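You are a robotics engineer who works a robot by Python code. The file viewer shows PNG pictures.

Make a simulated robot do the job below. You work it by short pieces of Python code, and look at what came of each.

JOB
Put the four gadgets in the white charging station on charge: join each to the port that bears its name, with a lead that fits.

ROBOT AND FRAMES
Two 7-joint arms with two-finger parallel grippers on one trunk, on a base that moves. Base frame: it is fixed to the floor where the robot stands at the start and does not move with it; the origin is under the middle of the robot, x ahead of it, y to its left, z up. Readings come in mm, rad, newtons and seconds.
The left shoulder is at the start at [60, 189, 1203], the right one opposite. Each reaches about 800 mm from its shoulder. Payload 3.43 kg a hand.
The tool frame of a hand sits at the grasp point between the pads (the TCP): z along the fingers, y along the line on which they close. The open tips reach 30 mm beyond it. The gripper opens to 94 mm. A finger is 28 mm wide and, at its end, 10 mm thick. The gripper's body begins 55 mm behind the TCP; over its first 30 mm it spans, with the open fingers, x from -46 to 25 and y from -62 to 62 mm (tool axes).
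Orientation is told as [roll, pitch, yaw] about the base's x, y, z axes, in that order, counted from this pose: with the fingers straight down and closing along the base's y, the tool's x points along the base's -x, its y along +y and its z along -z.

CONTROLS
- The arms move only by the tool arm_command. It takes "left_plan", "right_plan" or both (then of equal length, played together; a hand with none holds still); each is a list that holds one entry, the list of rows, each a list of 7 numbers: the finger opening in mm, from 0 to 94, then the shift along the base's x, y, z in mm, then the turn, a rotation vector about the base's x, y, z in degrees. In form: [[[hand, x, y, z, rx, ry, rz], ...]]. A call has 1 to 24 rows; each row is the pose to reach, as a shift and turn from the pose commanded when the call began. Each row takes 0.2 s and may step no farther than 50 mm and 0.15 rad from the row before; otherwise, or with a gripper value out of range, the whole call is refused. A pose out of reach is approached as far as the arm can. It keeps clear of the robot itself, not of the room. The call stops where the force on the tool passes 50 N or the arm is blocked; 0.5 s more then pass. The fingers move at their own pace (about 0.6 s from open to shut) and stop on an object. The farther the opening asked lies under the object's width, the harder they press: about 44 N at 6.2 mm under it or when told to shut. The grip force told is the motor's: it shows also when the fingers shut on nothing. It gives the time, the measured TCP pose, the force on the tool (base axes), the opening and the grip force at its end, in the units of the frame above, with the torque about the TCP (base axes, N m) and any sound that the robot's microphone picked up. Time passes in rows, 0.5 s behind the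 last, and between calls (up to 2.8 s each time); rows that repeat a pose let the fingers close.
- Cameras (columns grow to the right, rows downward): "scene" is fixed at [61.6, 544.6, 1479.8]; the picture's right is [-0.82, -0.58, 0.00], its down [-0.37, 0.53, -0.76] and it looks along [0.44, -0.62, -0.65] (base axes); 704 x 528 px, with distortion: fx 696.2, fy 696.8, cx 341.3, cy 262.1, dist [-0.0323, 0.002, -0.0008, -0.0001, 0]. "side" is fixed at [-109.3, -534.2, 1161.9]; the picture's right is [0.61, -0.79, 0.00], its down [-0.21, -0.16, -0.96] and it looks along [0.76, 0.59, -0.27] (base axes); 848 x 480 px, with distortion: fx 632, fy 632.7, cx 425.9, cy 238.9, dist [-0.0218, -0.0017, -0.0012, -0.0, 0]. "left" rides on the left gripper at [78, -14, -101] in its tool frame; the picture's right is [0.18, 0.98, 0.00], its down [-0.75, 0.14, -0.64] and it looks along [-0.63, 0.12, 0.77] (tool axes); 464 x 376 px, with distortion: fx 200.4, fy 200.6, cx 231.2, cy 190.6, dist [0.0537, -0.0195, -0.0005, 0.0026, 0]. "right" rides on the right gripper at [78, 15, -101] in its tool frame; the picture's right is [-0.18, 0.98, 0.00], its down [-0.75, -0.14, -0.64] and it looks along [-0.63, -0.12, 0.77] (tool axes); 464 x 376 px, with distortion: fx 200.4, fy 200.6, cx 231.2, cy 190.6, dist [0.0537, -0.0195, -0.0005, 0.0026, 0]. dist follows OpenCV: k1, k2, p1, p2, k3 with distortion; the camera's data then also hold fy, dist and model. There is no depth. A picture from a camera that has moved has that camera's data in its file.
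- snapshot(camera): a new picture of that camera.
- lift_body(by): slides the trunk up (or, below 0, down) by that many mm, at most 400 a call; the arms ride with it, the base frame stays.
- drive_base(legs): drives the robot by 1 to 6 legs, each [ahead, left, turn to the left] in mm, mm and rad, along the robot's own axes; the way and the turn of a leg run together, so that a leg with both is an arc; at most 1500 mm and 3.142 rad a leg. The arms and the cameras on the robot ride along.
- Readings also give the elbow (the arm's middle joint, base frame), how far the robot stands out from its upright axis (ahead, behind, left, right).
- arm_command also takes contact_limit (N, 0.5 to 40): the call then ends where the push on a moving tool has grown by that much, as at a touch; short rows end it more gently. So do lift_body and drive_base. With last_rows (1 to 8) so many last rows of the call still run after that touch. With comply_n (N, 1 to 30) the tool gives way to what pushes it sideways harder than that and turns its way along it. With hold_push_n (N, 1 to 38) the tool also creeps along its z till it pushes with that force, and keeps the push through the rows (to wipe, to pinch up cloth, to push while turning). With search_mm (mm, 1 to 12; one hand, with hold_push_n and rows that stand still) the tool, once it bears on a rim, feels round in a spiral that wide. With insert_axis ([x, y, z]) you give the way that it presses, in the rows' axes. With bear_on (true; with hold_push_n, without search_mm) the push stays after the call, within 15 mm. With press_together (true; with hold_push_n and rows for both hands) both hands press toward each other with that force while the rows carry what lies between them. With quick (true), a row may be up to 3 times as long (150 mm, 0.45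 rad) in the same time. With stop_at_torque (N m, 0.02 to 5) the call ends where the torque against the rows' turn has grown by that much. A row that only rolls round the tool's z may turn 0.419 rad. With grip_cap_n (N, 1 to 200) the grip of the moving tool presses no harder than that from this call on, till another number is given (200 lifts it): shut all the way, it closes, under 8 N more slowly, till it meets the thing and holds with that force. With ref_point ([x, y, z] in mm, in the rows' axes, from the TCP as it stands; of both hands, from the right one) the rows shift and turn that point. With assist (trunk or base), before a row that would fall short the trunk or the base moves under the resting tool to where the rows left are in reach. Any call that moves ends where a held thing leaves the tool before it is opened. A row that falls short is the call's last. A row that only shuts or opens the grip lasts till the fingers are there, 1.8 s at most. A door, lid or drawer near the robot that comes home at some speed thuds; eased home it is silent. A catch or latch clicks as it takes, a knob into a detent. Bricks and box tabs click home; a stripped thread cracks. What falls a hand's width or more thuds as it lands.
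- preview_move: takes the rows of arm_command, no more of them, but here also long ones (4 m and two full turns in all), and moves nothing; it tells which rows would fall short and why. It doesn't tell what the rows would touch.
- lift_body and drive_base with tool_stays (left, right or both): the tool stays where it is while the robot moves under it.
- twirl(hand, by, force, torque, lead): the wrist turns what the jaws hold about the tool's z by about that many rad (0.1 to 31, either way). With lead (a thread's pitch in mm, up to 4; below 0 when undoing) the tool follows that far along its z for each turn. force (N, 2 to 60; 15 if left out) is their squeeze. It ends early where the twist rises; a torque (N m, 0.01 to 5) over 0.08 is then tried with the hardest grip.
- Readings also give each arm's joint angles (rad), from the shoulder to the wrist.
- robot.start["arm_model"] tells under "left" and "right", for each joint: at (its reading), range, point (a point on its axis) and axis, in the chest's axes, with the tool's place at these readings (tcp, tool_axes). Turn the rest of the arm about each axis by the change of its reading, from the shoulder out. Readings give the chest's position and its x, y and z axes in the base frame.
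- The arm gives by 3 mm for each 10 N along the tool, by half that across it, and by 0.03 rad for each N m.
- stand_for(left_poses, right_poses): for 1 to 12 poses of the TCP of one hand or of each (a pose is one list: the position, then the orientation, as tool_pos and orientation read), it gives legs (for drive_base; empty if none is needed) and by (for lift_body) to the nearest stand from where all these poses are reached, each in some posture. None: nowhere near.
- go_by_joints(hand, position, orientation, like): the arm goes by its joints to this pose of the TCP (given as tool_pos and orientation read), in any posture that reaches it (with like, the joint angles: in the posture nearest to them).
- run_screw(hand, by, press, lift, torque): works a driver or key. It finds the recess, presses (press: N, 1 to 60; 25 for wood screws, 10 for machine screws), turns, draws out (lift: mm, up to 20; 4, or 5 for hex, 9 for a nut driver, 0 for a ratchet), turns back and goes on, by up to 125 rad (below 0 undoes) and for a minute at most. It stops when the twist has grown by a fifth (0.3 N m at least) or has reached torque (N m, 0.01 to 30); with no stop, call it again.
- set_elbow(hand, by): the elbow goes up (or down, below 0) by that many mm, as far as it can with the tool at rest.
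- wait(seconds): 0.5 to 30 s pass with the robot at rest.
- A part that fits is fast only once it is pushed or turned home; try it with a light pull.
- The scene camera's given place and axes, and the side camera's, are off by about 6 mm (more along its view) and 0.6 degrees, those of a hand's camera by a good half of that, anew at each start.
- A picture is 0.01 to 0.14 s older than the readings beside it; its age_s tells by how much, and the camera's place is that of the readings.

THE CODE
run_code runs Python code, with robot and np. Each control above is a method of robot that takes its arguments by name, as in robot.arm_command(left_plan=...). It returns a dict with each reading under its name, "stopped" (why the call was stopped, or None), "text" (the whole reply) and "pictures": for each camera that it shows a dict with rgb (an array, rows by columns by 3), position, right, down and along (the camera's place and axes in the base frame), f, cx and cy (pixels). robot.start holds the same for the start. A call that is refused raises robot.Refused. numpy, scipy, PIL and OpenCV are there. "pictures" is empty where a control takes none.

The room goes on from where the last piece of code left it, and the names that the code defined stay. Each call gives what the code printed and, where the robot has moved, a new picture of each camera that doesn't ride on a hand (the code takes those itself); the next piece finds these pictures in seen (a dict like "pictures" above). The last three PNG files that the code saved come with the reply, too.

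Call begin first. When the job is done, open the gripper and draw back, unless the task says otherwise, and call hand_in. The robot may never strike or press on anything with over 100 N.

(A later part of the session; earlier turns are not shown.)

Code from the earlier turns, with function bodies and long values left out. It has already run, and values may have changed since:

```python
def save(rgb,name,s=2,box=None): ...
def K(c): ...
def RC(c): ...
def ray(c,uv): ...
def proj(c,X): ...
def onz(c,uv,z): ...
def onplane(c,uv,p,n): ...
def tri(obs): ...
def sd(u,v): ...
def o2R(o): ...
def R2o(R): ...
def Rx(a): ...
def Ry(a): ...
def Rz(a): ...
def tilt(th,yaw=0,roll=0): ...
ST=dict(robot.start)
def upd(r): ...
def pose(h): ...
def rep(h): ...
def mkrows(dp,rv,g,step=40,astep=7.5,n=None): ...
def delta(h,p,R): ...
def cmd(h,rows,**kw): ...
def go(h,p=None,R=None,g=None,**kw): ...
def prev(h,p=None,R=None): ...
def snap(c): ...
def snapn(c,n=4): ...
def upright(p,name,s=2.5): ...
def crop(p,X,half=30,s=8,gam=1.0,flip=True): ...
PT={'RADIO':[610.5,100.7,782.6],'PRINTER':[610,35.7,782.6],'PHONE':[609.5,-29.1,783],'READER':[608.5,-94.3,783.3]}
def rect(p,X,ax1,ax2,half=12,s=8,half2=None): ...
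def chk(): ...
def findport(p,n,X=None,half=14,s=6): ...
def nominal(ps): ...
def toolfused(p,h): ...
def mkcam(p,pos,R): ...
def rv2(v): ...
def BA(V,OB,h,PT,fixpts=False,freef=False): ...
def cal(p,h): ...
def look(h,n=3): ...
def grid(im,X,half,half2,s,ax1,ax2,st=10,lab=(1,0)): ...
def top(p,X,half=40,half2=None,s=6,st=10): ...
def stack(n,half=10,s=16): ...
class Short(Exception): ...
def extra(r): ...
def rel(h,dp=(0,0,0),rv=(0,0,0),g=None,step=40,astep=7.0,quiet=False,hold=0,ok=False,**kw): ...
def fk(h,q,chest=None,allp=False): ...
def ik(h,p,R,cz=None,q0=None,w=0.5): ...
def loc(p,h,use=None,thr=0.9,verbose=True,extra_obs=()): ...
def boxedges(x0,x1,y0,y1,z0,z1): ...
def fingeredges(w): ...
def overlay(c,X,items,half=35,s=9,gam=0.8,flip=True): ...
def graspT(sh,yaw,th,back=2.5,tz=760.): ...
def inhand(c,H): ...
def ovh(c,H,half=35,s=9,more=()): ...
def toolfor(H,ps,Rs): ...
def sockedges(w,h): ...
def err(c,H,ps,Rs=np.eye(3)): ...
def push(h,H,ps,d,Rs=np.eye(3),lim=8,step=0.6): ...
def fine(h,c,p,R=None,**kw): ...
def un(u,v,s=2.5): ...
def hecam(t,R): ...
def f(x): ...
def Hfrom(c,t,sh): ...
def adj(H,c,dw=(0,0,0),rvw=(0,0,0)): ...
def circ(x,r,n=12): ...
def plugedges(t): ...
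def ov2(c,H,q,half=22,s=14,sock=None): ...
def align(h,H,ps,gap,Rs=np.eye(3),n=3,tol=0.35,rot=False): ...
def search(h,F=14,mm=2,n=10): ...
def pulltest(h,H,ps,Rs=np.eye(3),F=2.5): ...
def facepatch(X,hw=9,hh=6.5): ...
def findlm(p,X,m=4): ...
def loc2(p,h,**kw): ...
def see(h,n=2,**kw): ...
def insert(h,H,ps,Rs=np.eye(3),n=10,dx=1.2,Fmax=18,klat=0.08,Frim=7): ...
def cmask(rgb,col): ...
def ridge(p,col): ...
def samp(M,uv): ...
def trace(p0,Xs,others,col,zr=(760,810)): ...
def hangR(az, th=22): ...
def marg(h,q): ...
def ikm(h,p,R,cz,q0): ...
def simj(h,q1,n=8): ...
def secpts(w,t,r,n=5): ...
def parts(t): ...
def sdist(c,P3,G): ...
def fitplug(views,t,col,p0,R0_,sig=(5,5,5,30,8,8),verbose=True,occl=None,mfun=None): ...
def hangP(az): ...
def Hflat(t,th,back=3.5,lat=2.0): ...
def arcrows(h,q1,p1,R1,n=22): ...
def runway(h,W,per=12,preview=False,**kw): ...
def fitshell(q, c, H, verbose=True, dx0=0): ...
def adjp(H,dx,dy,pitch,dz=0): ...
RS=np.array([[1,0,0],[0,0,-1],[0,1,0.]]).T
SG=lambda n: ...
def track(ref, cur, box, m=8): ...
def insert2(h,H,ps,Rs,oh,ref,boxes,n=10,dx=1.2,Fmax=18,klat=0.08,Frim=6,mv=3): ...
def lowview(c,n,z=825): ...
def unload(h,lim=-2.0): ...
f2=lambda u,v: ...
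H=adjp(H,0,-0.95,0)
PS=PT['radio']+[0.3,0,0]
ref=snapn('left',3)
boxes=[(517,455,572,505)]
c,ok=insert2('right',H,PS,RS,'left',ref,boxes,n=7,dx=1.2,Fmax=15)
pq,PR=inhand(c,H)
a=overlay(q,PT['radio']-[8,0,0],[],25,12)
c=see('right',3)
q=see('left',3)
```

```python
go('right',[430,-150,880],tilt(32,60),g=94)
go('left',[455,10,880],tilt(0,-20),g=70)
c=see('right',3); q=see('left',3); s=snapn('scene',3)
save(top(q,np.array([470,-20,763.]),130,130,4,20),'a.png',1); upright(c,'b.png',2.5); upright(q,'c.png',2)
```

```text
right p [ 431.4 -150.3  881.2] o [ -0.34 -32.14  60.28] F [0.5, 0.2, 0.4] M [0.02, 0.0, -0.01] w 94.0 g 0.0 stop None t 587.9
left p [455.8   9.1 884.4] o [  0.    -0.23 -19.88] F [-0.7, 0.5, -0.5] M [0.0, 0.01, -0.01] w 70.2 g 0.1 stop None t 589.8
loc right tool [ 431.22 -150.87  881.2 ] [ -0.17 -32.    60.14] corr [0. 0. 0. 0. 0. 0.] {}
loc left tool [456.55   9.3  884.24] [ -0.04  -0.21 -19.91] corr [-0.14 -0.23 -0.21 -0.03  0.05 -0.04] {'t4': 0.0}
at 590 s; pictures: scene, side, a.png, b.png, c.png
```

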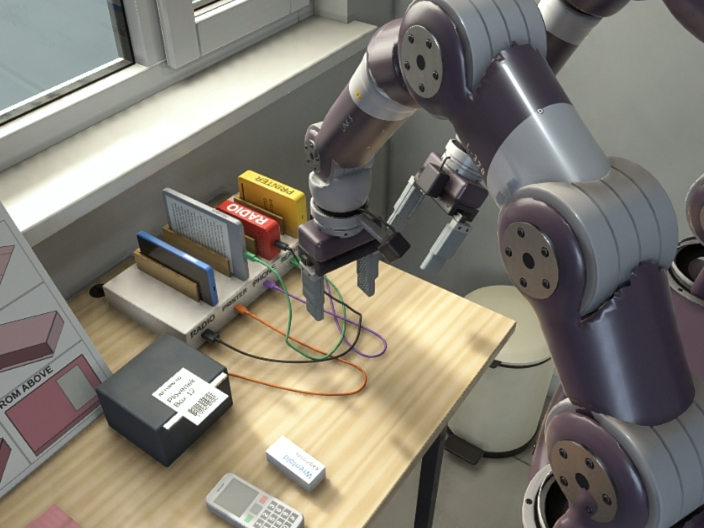

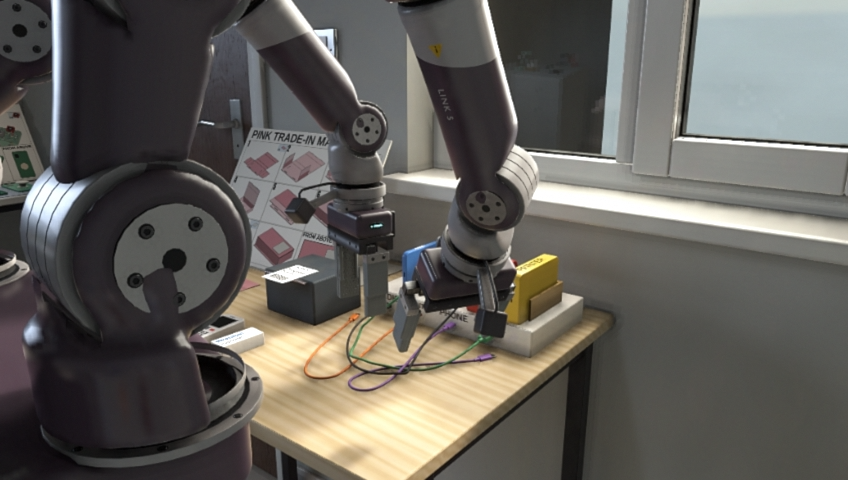

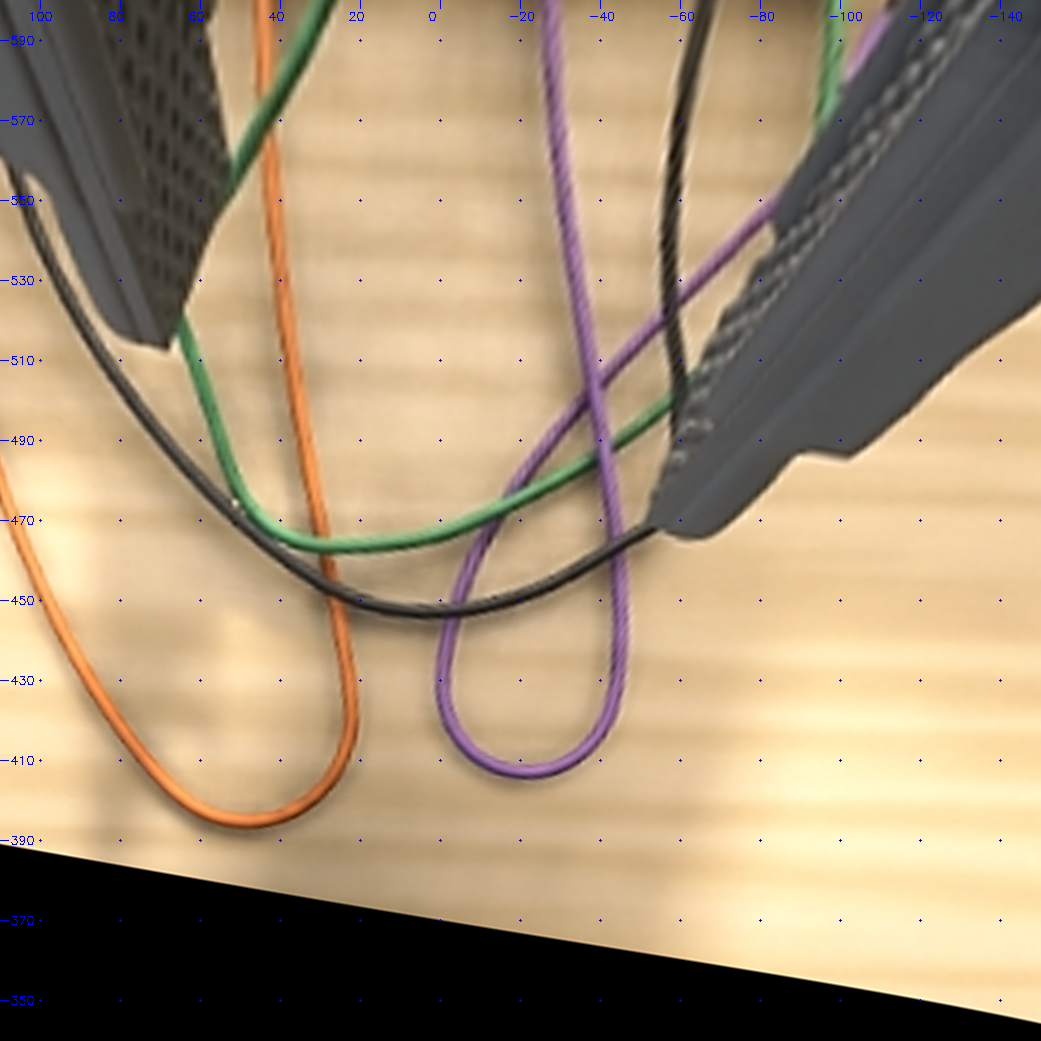

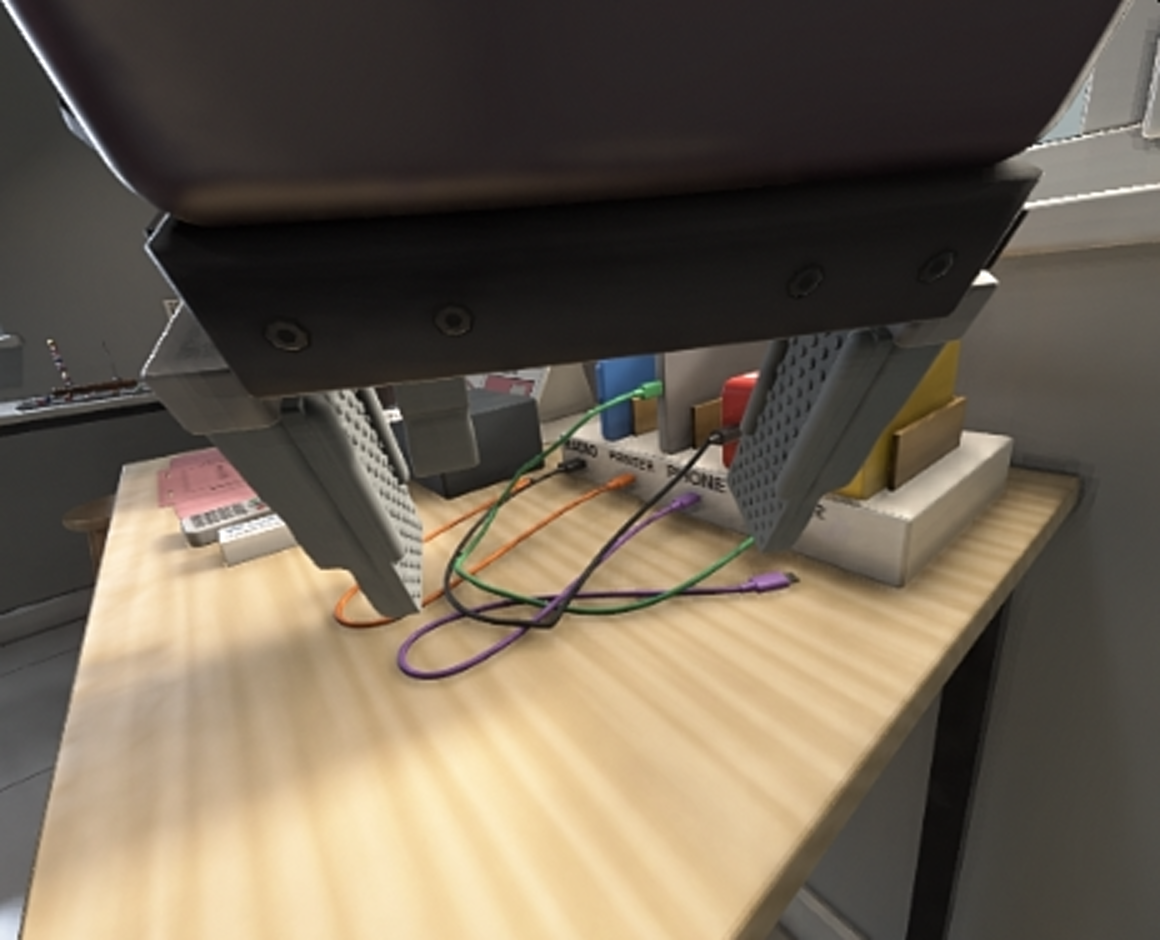

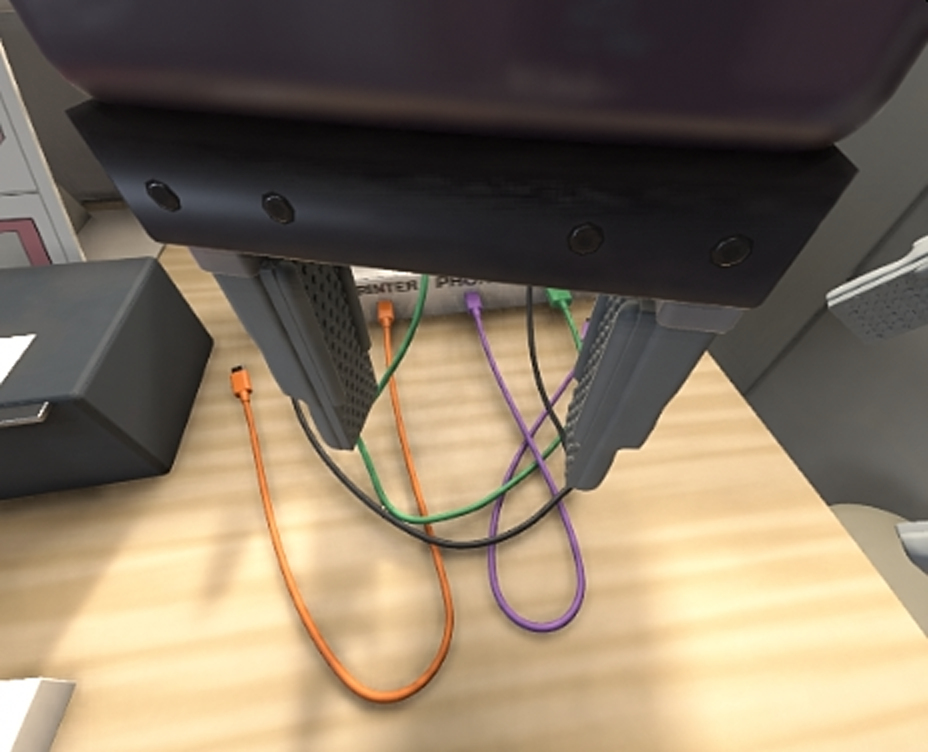

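```python
go('left',[429,-22,830],tilt(0,-80),g=0)
q=see('left',2)
go('left',[429,-22,802],step=10,contact_limit=3)
q=see('left',2); c=look('right',2)
upright(q,'a.png',2); upright(c,'b.png',2.5); print(ST['left_joint angles'])
```

```text
left p [428.8 -24.2 830.6] o [ -0.17   0.23 -80.33] F [-1.1, 0.3, 0.6] M [0.0, 0.0, 0.02] w 0.0 g 34.1 stop None t 592.2
loc left tool [428.54 -24.91 831.39] [ -0.07   0.28 -80.33] corr [ 0.13 -0.15  0.32 -0.01 -0.07 -0.03] {'t7': 0.0, 't8': 0.0}
left p [430.2 -21.4 803. ] o [ -0.17   0.23 -80.21] F [0.3, -0.2, -0.9] M [0.0, 0.03, 0.0] w 0.0 g 34.3 stop None t 593.8
loc left tool [429.97 -20.98 802.75] [ -0.04   0.28 -80.21] corr [ 0.2   0.05  0.38 -0.01 -0.08  0.01] {'t8': 0.0}
[-0.518, 0.757, 0.291, 1.593, -0.005, 0.503, -0.878]
at 594 s; pictures: scene, side, a.png, b.png
```

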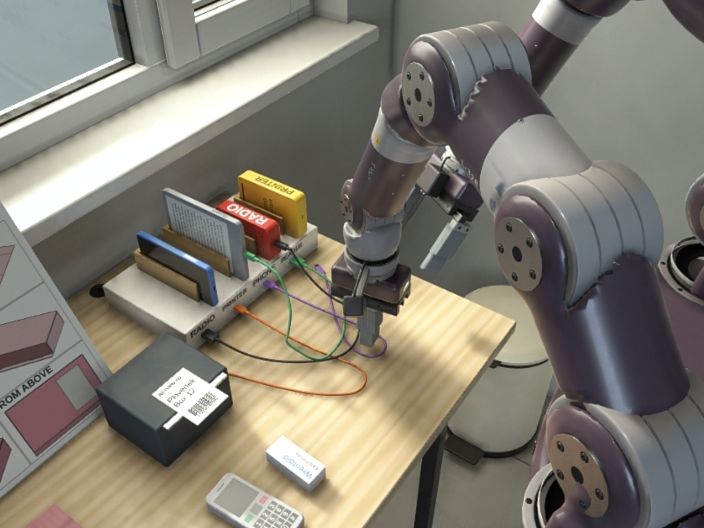

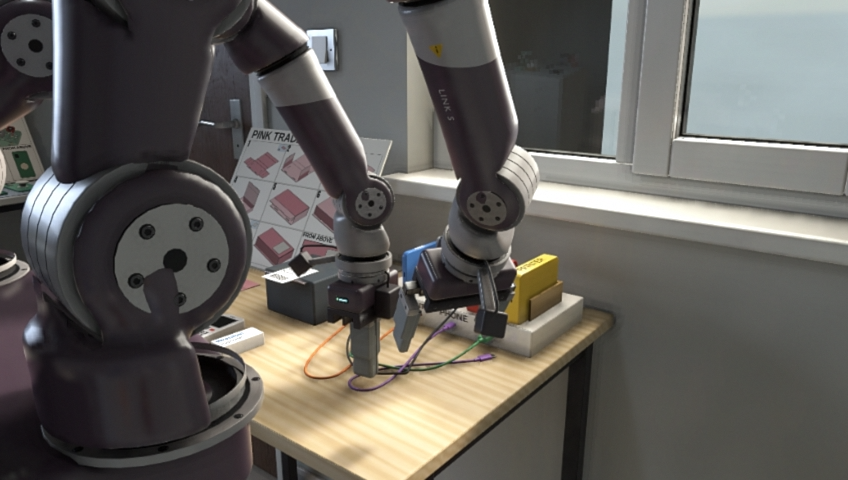

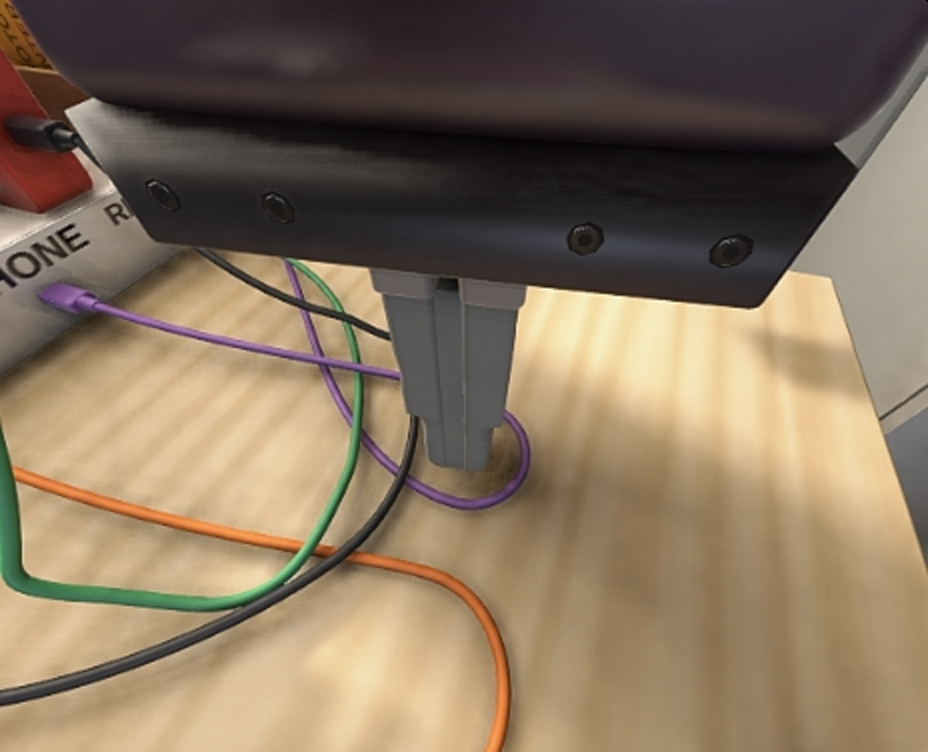

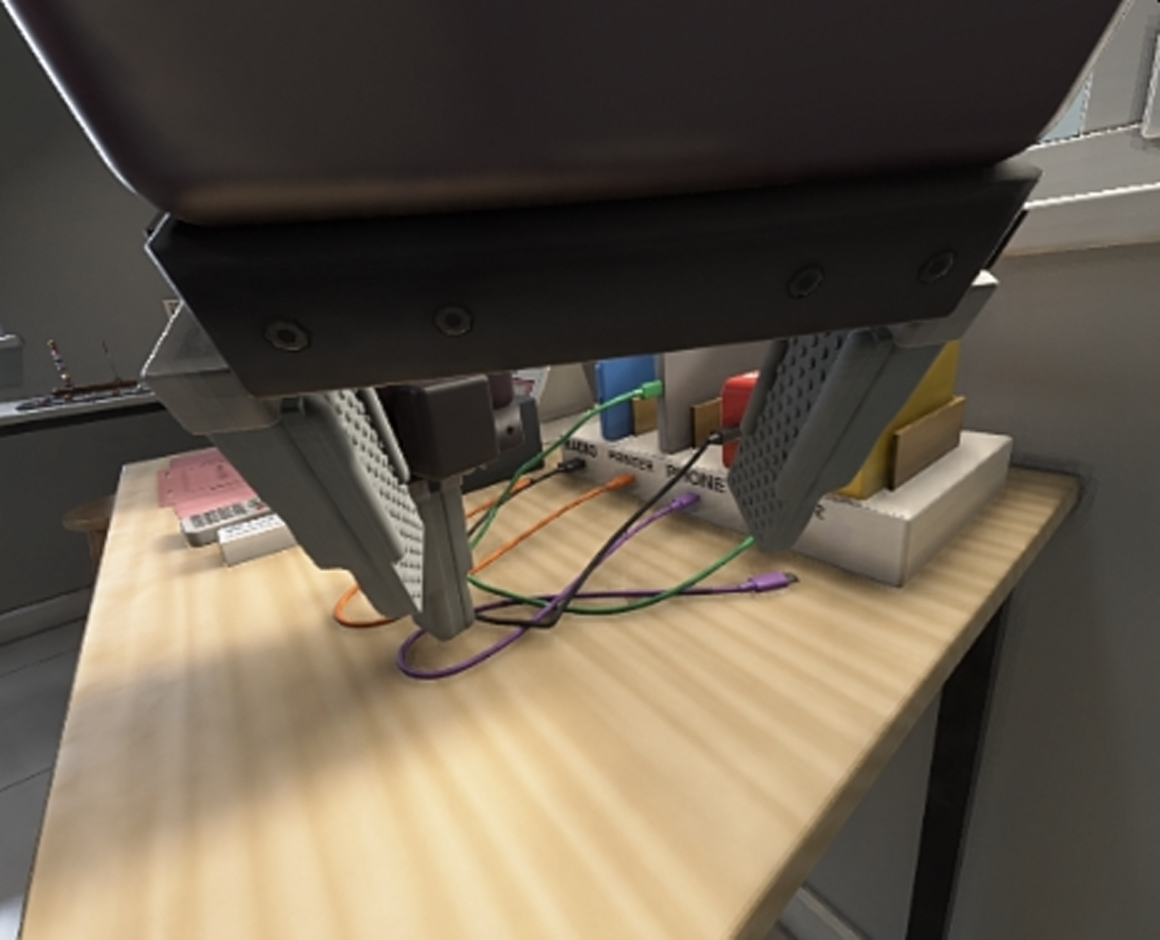

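```python
rel('left',[-1.5,0,-7],step=3,contact_limit=2,ok=True)
rel('left',[0,0,-8],step=1,contact_limit=2,ok=True)
print(pose('left')[0])
def lift_off(h,lim=0.9):
    for i in range(6):
        f=np.array(ST[h+'_wrist_force'])
        if f[2]<lim and i>0: break
        rel(h,[0,0,0.7],hold=3,quiet=True)
    rep(h)
lift_off('left')
rel('left',[-32,0,0.3],step=4,contact_limit=3,ok=True)
q=see('left',2); c=look('right',2)
upright(q,'a.png',2); upright(c,'b.png',2.5)
```

```text
left p [427.6 -22.  795.2] o [ -0.17   0.23 -80.21] F [-0.4, -0.1, -0.3] M [-0.01, 0.0, -0.03] w 0.0 g 34.0 stop None t 594.8
left p [426.9 -20.  789.4] o [ -0.17   0.23 -80.21] F [-0.3, -0.5, 0.3] M [-0.01, 0.02, 0.01] w 0.0 g 34.4 stop stopped in row 8 (left hand): the force on the tool changed by as much as was asked; the commanded pose now lies on the row's line, as far along as the tool got t 596.9
  >> ["stopped in row 8 (left hand): the force on the tool changed by as much as was asked; the commanded pose now lies on the row's line, as far along as the tool got"]
[426.9 -20.  789.4]
left p [426.9 -20.  789.5] o [ -0.17   0.23 -80.21] F [-0.5, 0.0, 0.6] M [-0.01, 0.04, 0.02] w 0.0 g 34.8 stop None t 597.8
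left p [417.3 -20.8 791.1] o [ -0.17   0.23 -80.21] F [0.3, -0.5, 0.6] M [-0.02, -0.01, 0.0] w 0.0 g 33.9 stop stopped in row 5 (left hand): the force on the tool changed by as much as was asked; the commanded pose now lies on the row's line, as far along as the tool got t 599.3
  >> ["stopped in row 5 (left hand): the force on the tool changed by as much as was asked; the commanded pose now lies on the row's line, as far along as the tool got"]
loc left tool [417.54 -21.54 790.96] [ -0.13   0.23 -80.2 ] corr [0. 0. 0. 0. 0. 0.] {}
at 599 s; pictures: scene, side, a.png, b.png
```

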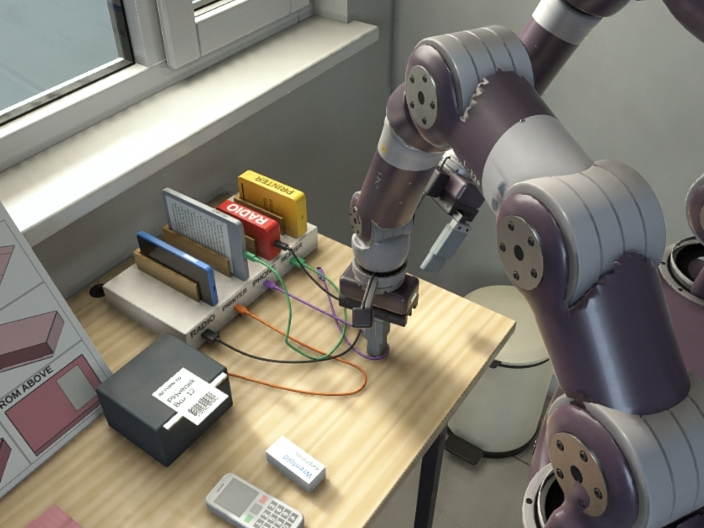

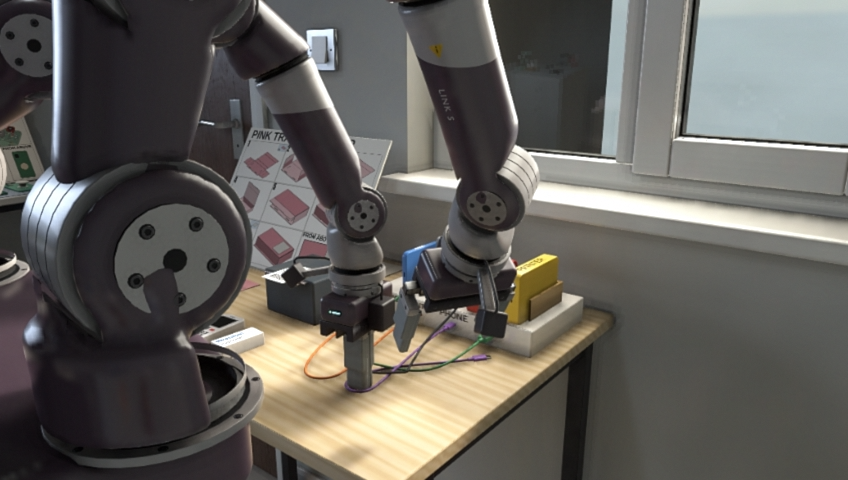

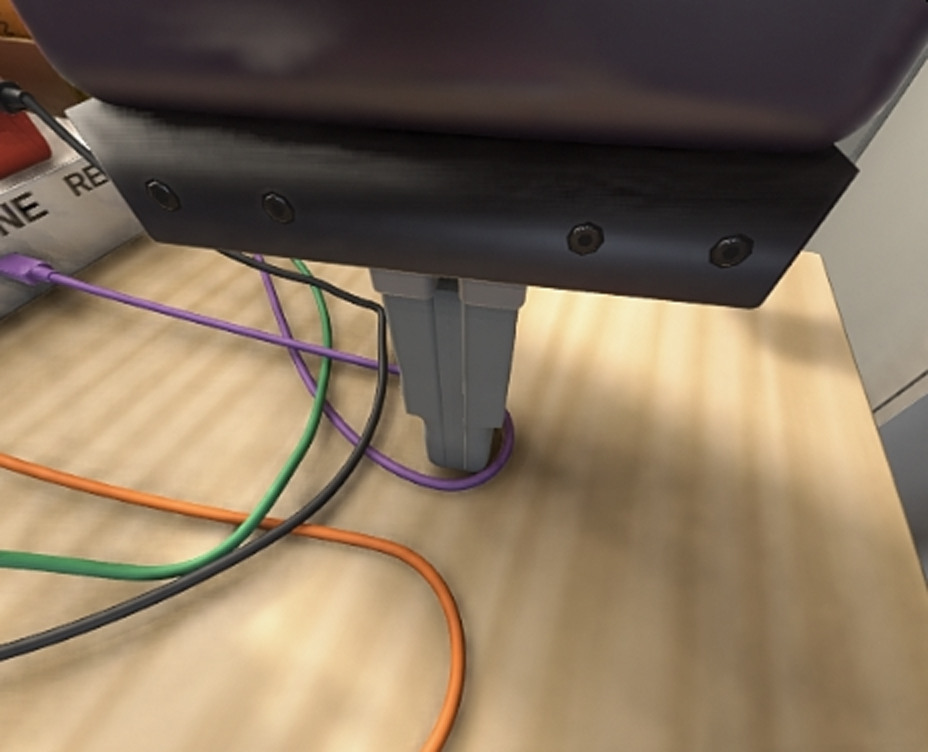

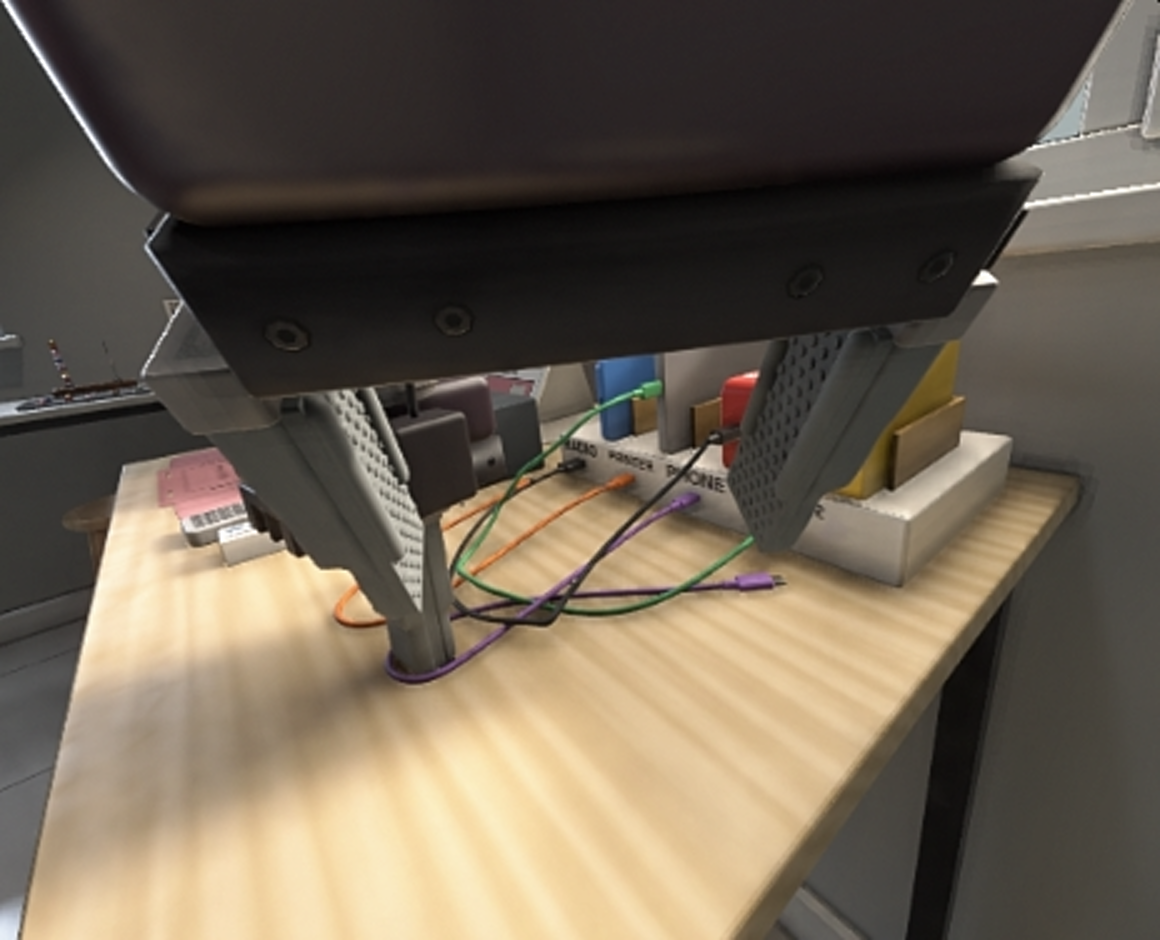

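```python
for i in range(3):
    r=rel('left',[-10,0,0.15],step=3,contact_limit=4,ok=True,hold=2)
    if r['stopped']: break
q=see('left',2); c=look('right',2)
upright(q,'a.png',2); upright(c,'b.png',2.5)
```

```text
left p [416.  -21.8 790.2] o [  0.17   0.06 -80.1 ] F [1.9, -0.4, 0.4] M [-0.02, 0.02, 0.0] w 0.0 g 33.3 stop stopped in row 3 (left hand): the force on the tool changed by as much as was asked; the commanded pose now lies on the row's line, as far along as the tool got t 600.4
  >> ["stopped in row 3 (left hand): the force on the tool changed by as much as was asked; the commanded pose now lies on the row's line, as far along as the tool got"]
loc left tool [416.27 -21.16 790.28] [  0.22   0.05 -80.05] corr [0. 0. 0. 0. 0. 0.] {}
at 600 s; pictures: scene, side, a.png, b.png
```

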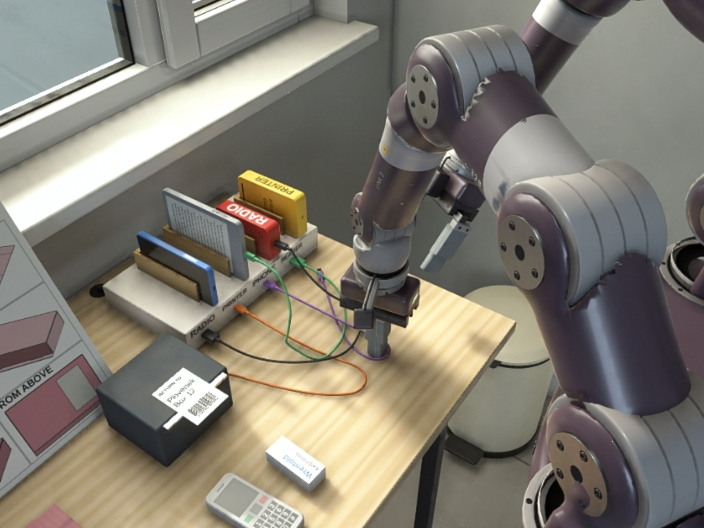

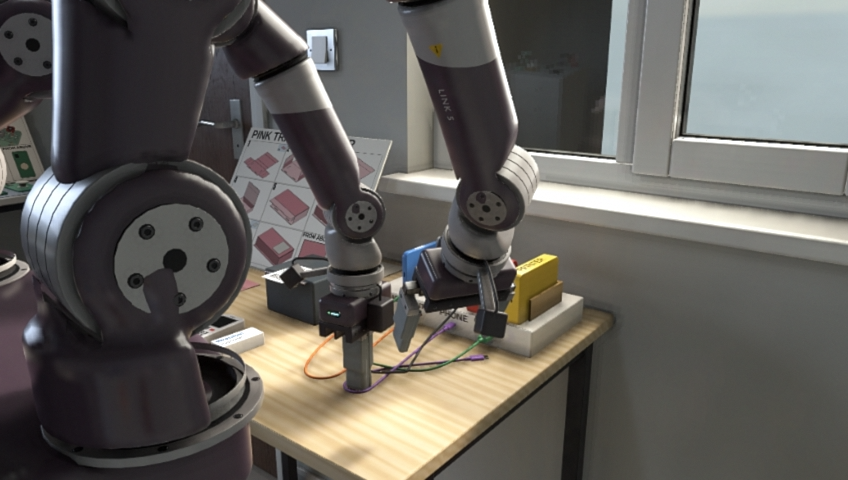

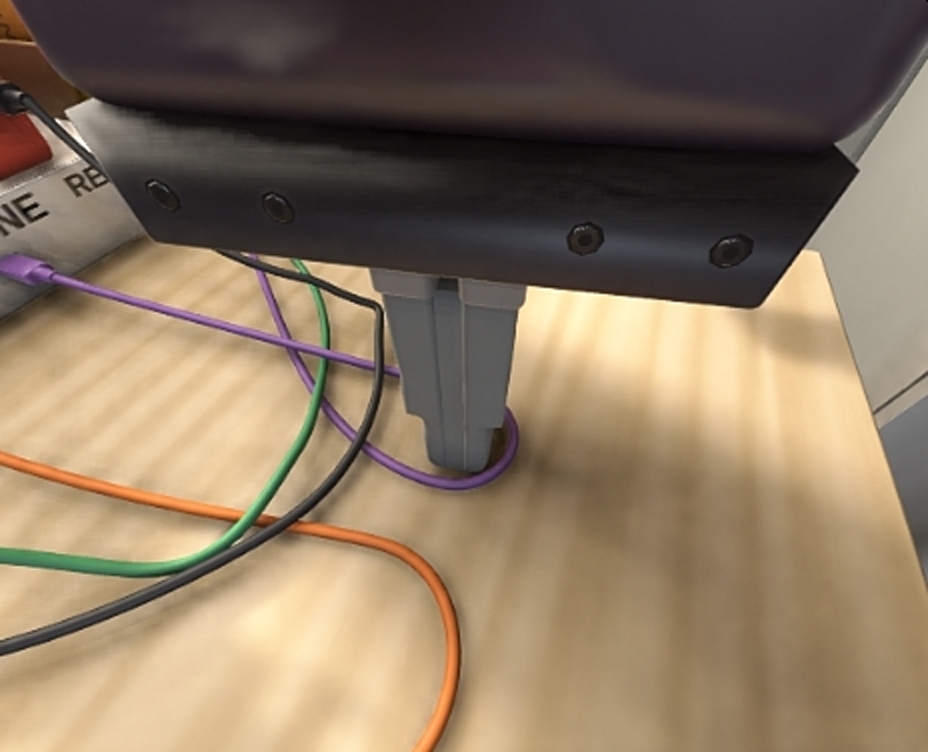

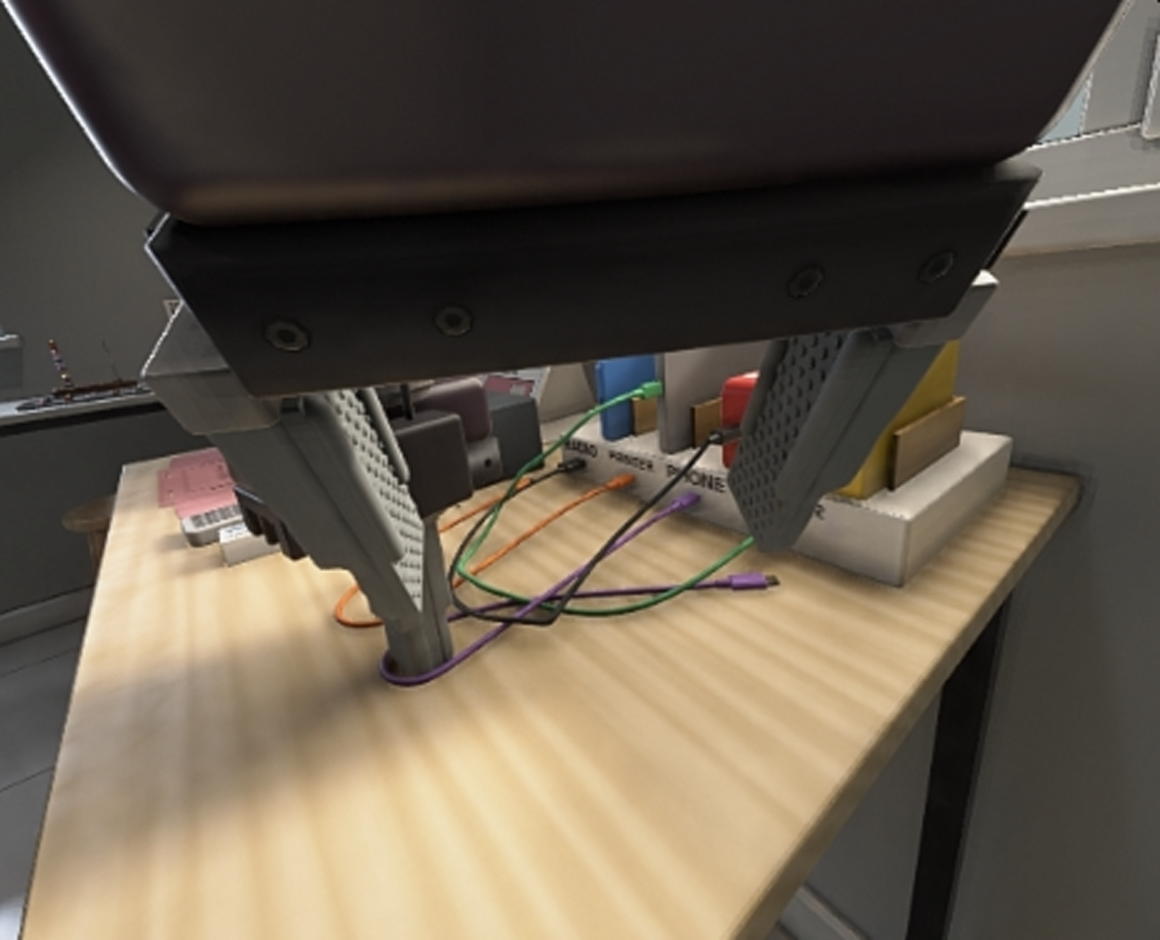

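```python
rel('left',[6,0,1.5],step=3)
rel('left',[0,0,40],step=10)
go('left',[432,0,845],tilt(0,-10),g=40)
q=see('left',3); c=look('right',2)
save(top(q,np.array([440,-10,763.]),70,70,7,10),'a.png',1); upright(c,'b.png',2.5)
```

```text
left p [421.5 -20.9 792.2] o [  0.06   0.17 -80.1 ] F [0.4, -0.6, 0.3] M [0.02, -0.01, -0.04] w 0.0 g 33.6 stop None t 601.6
left p [420.4 -21.3 831.2] o [  0.17   0.06 -80.1 ] F [0.2, 0.3, 0.0] M [-0.01, 0.03, -0.01] w 0.0 g 34.4 stop None t 602.9
left p [432.    1.1 844.2] o [ -0.06   0.17 -10.03] F [-0.8, 0.3, 0.2] M [-0.02, 0.03, -0.01] w 39.9 g 0.1 stop None t 605.6
loc left tool [431.54   0.51 843.93] [-0.04  0.23 -9.98] corr [0. 0. 0. 0. 0. 0.] {}
at 606 s; pictures: scene, side, a.png, b.png
```

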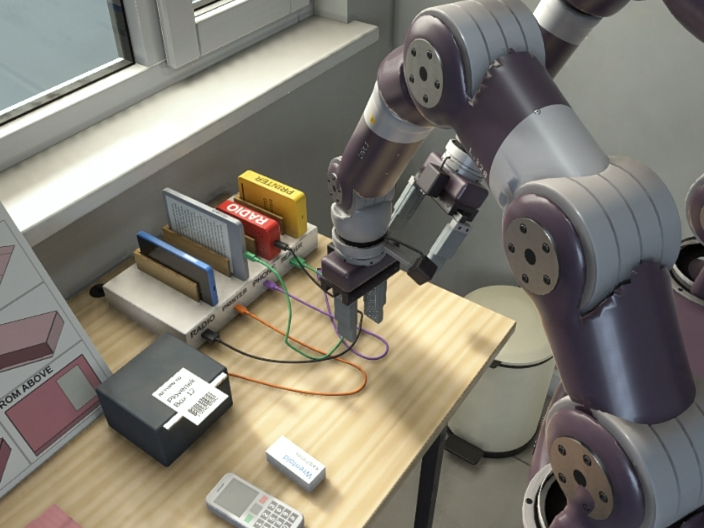

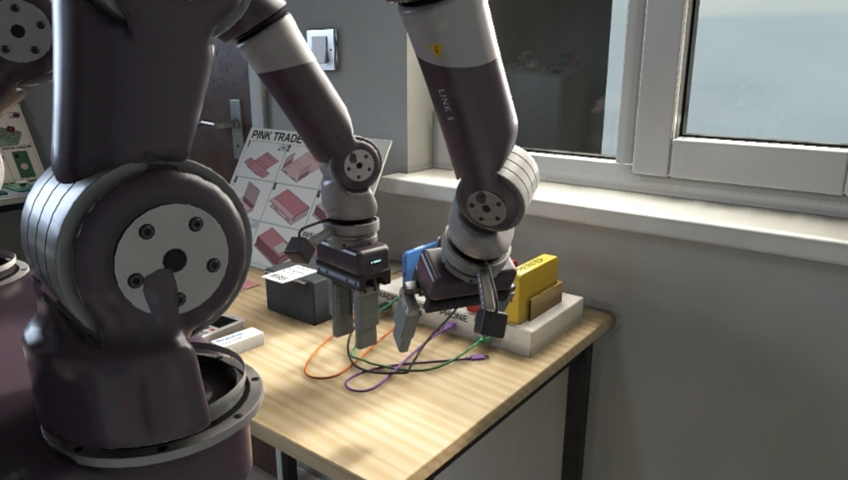

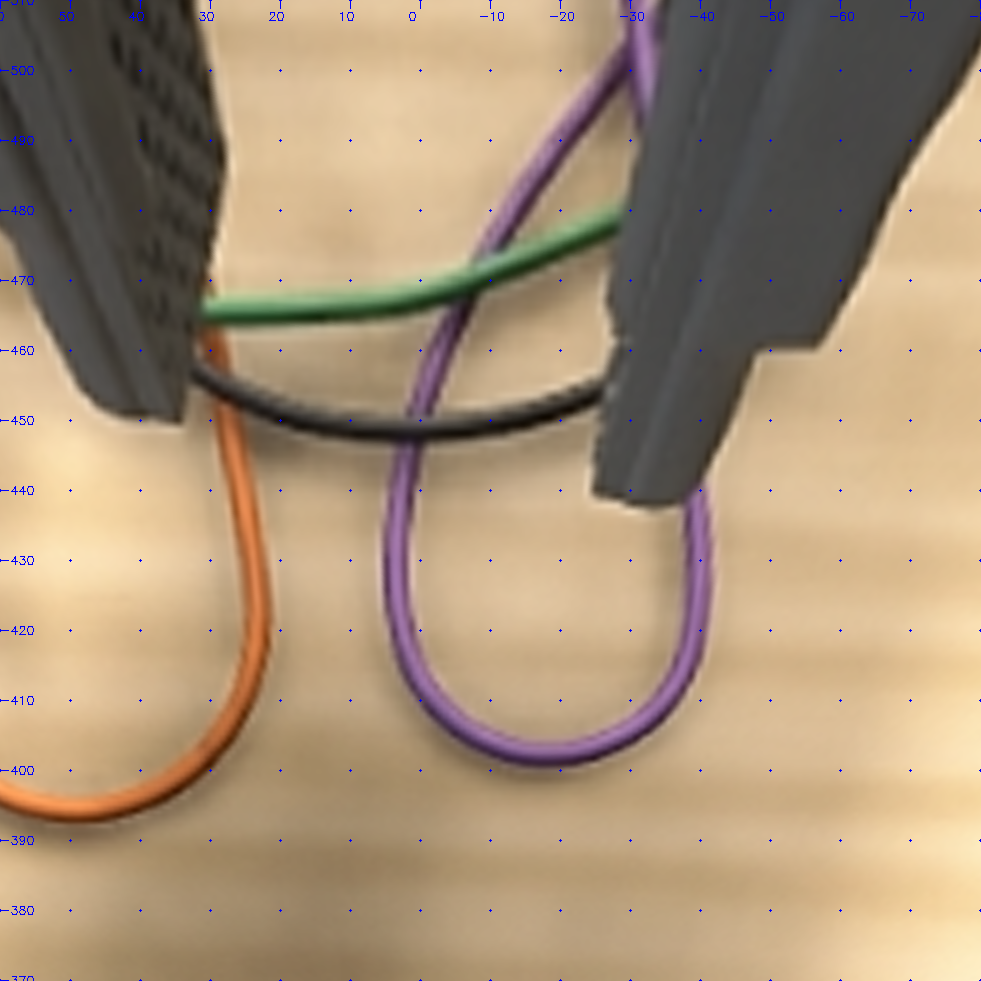

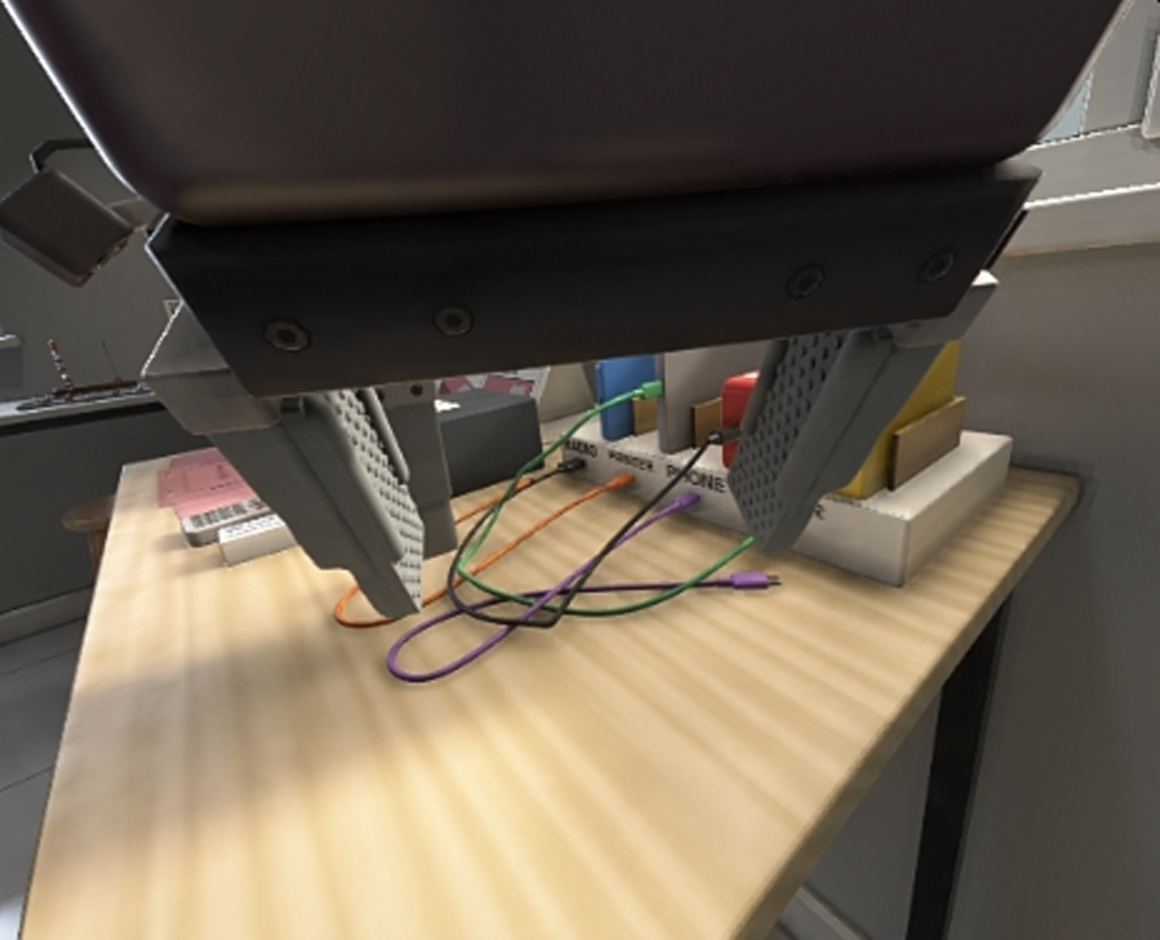

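```python
go('left',[427,2,803],tilt(0,0),g=12,step=15)
q=see('left',2); upright(q,'a.png',2)
d=np.array([427,2,797])-q['tool'][0]; rel('left',d,step=3,contact_limit=2,ok=True)
q=see('left',2); save(top(q,np.array([425,0,763.]),35,35,12,10),'b.png',1)
```

```text
left p [428.2   2.5 805.9] o [ 0.06 -0.11  0.29] F [-0.8, 0.0, 0.8] M [0.01, -0.03, 0.0] w 12.1 g 0.1 stop None t 606.7
loc left tool [428.35   2.58 805.34] [ 0.11 -0.06  0.24] corr [0. 0. 0. 0. 0. 0.] {}
left p [425.7   0.5 795.4] o [ 0.06 -0.11  0.17] F [0.5, 0.1, -0.4] M [0.02, 0.05, 0.01] w 12.1 g 0.1 stop None t 608.2
loc left tool [426.07   1.25 796.79] [ 0.11 -0.13  0.13] corr [0. 0. 0. 0. 0. 0.] {}
at 608 s; pictures: scene, side, a.png, b.png
```

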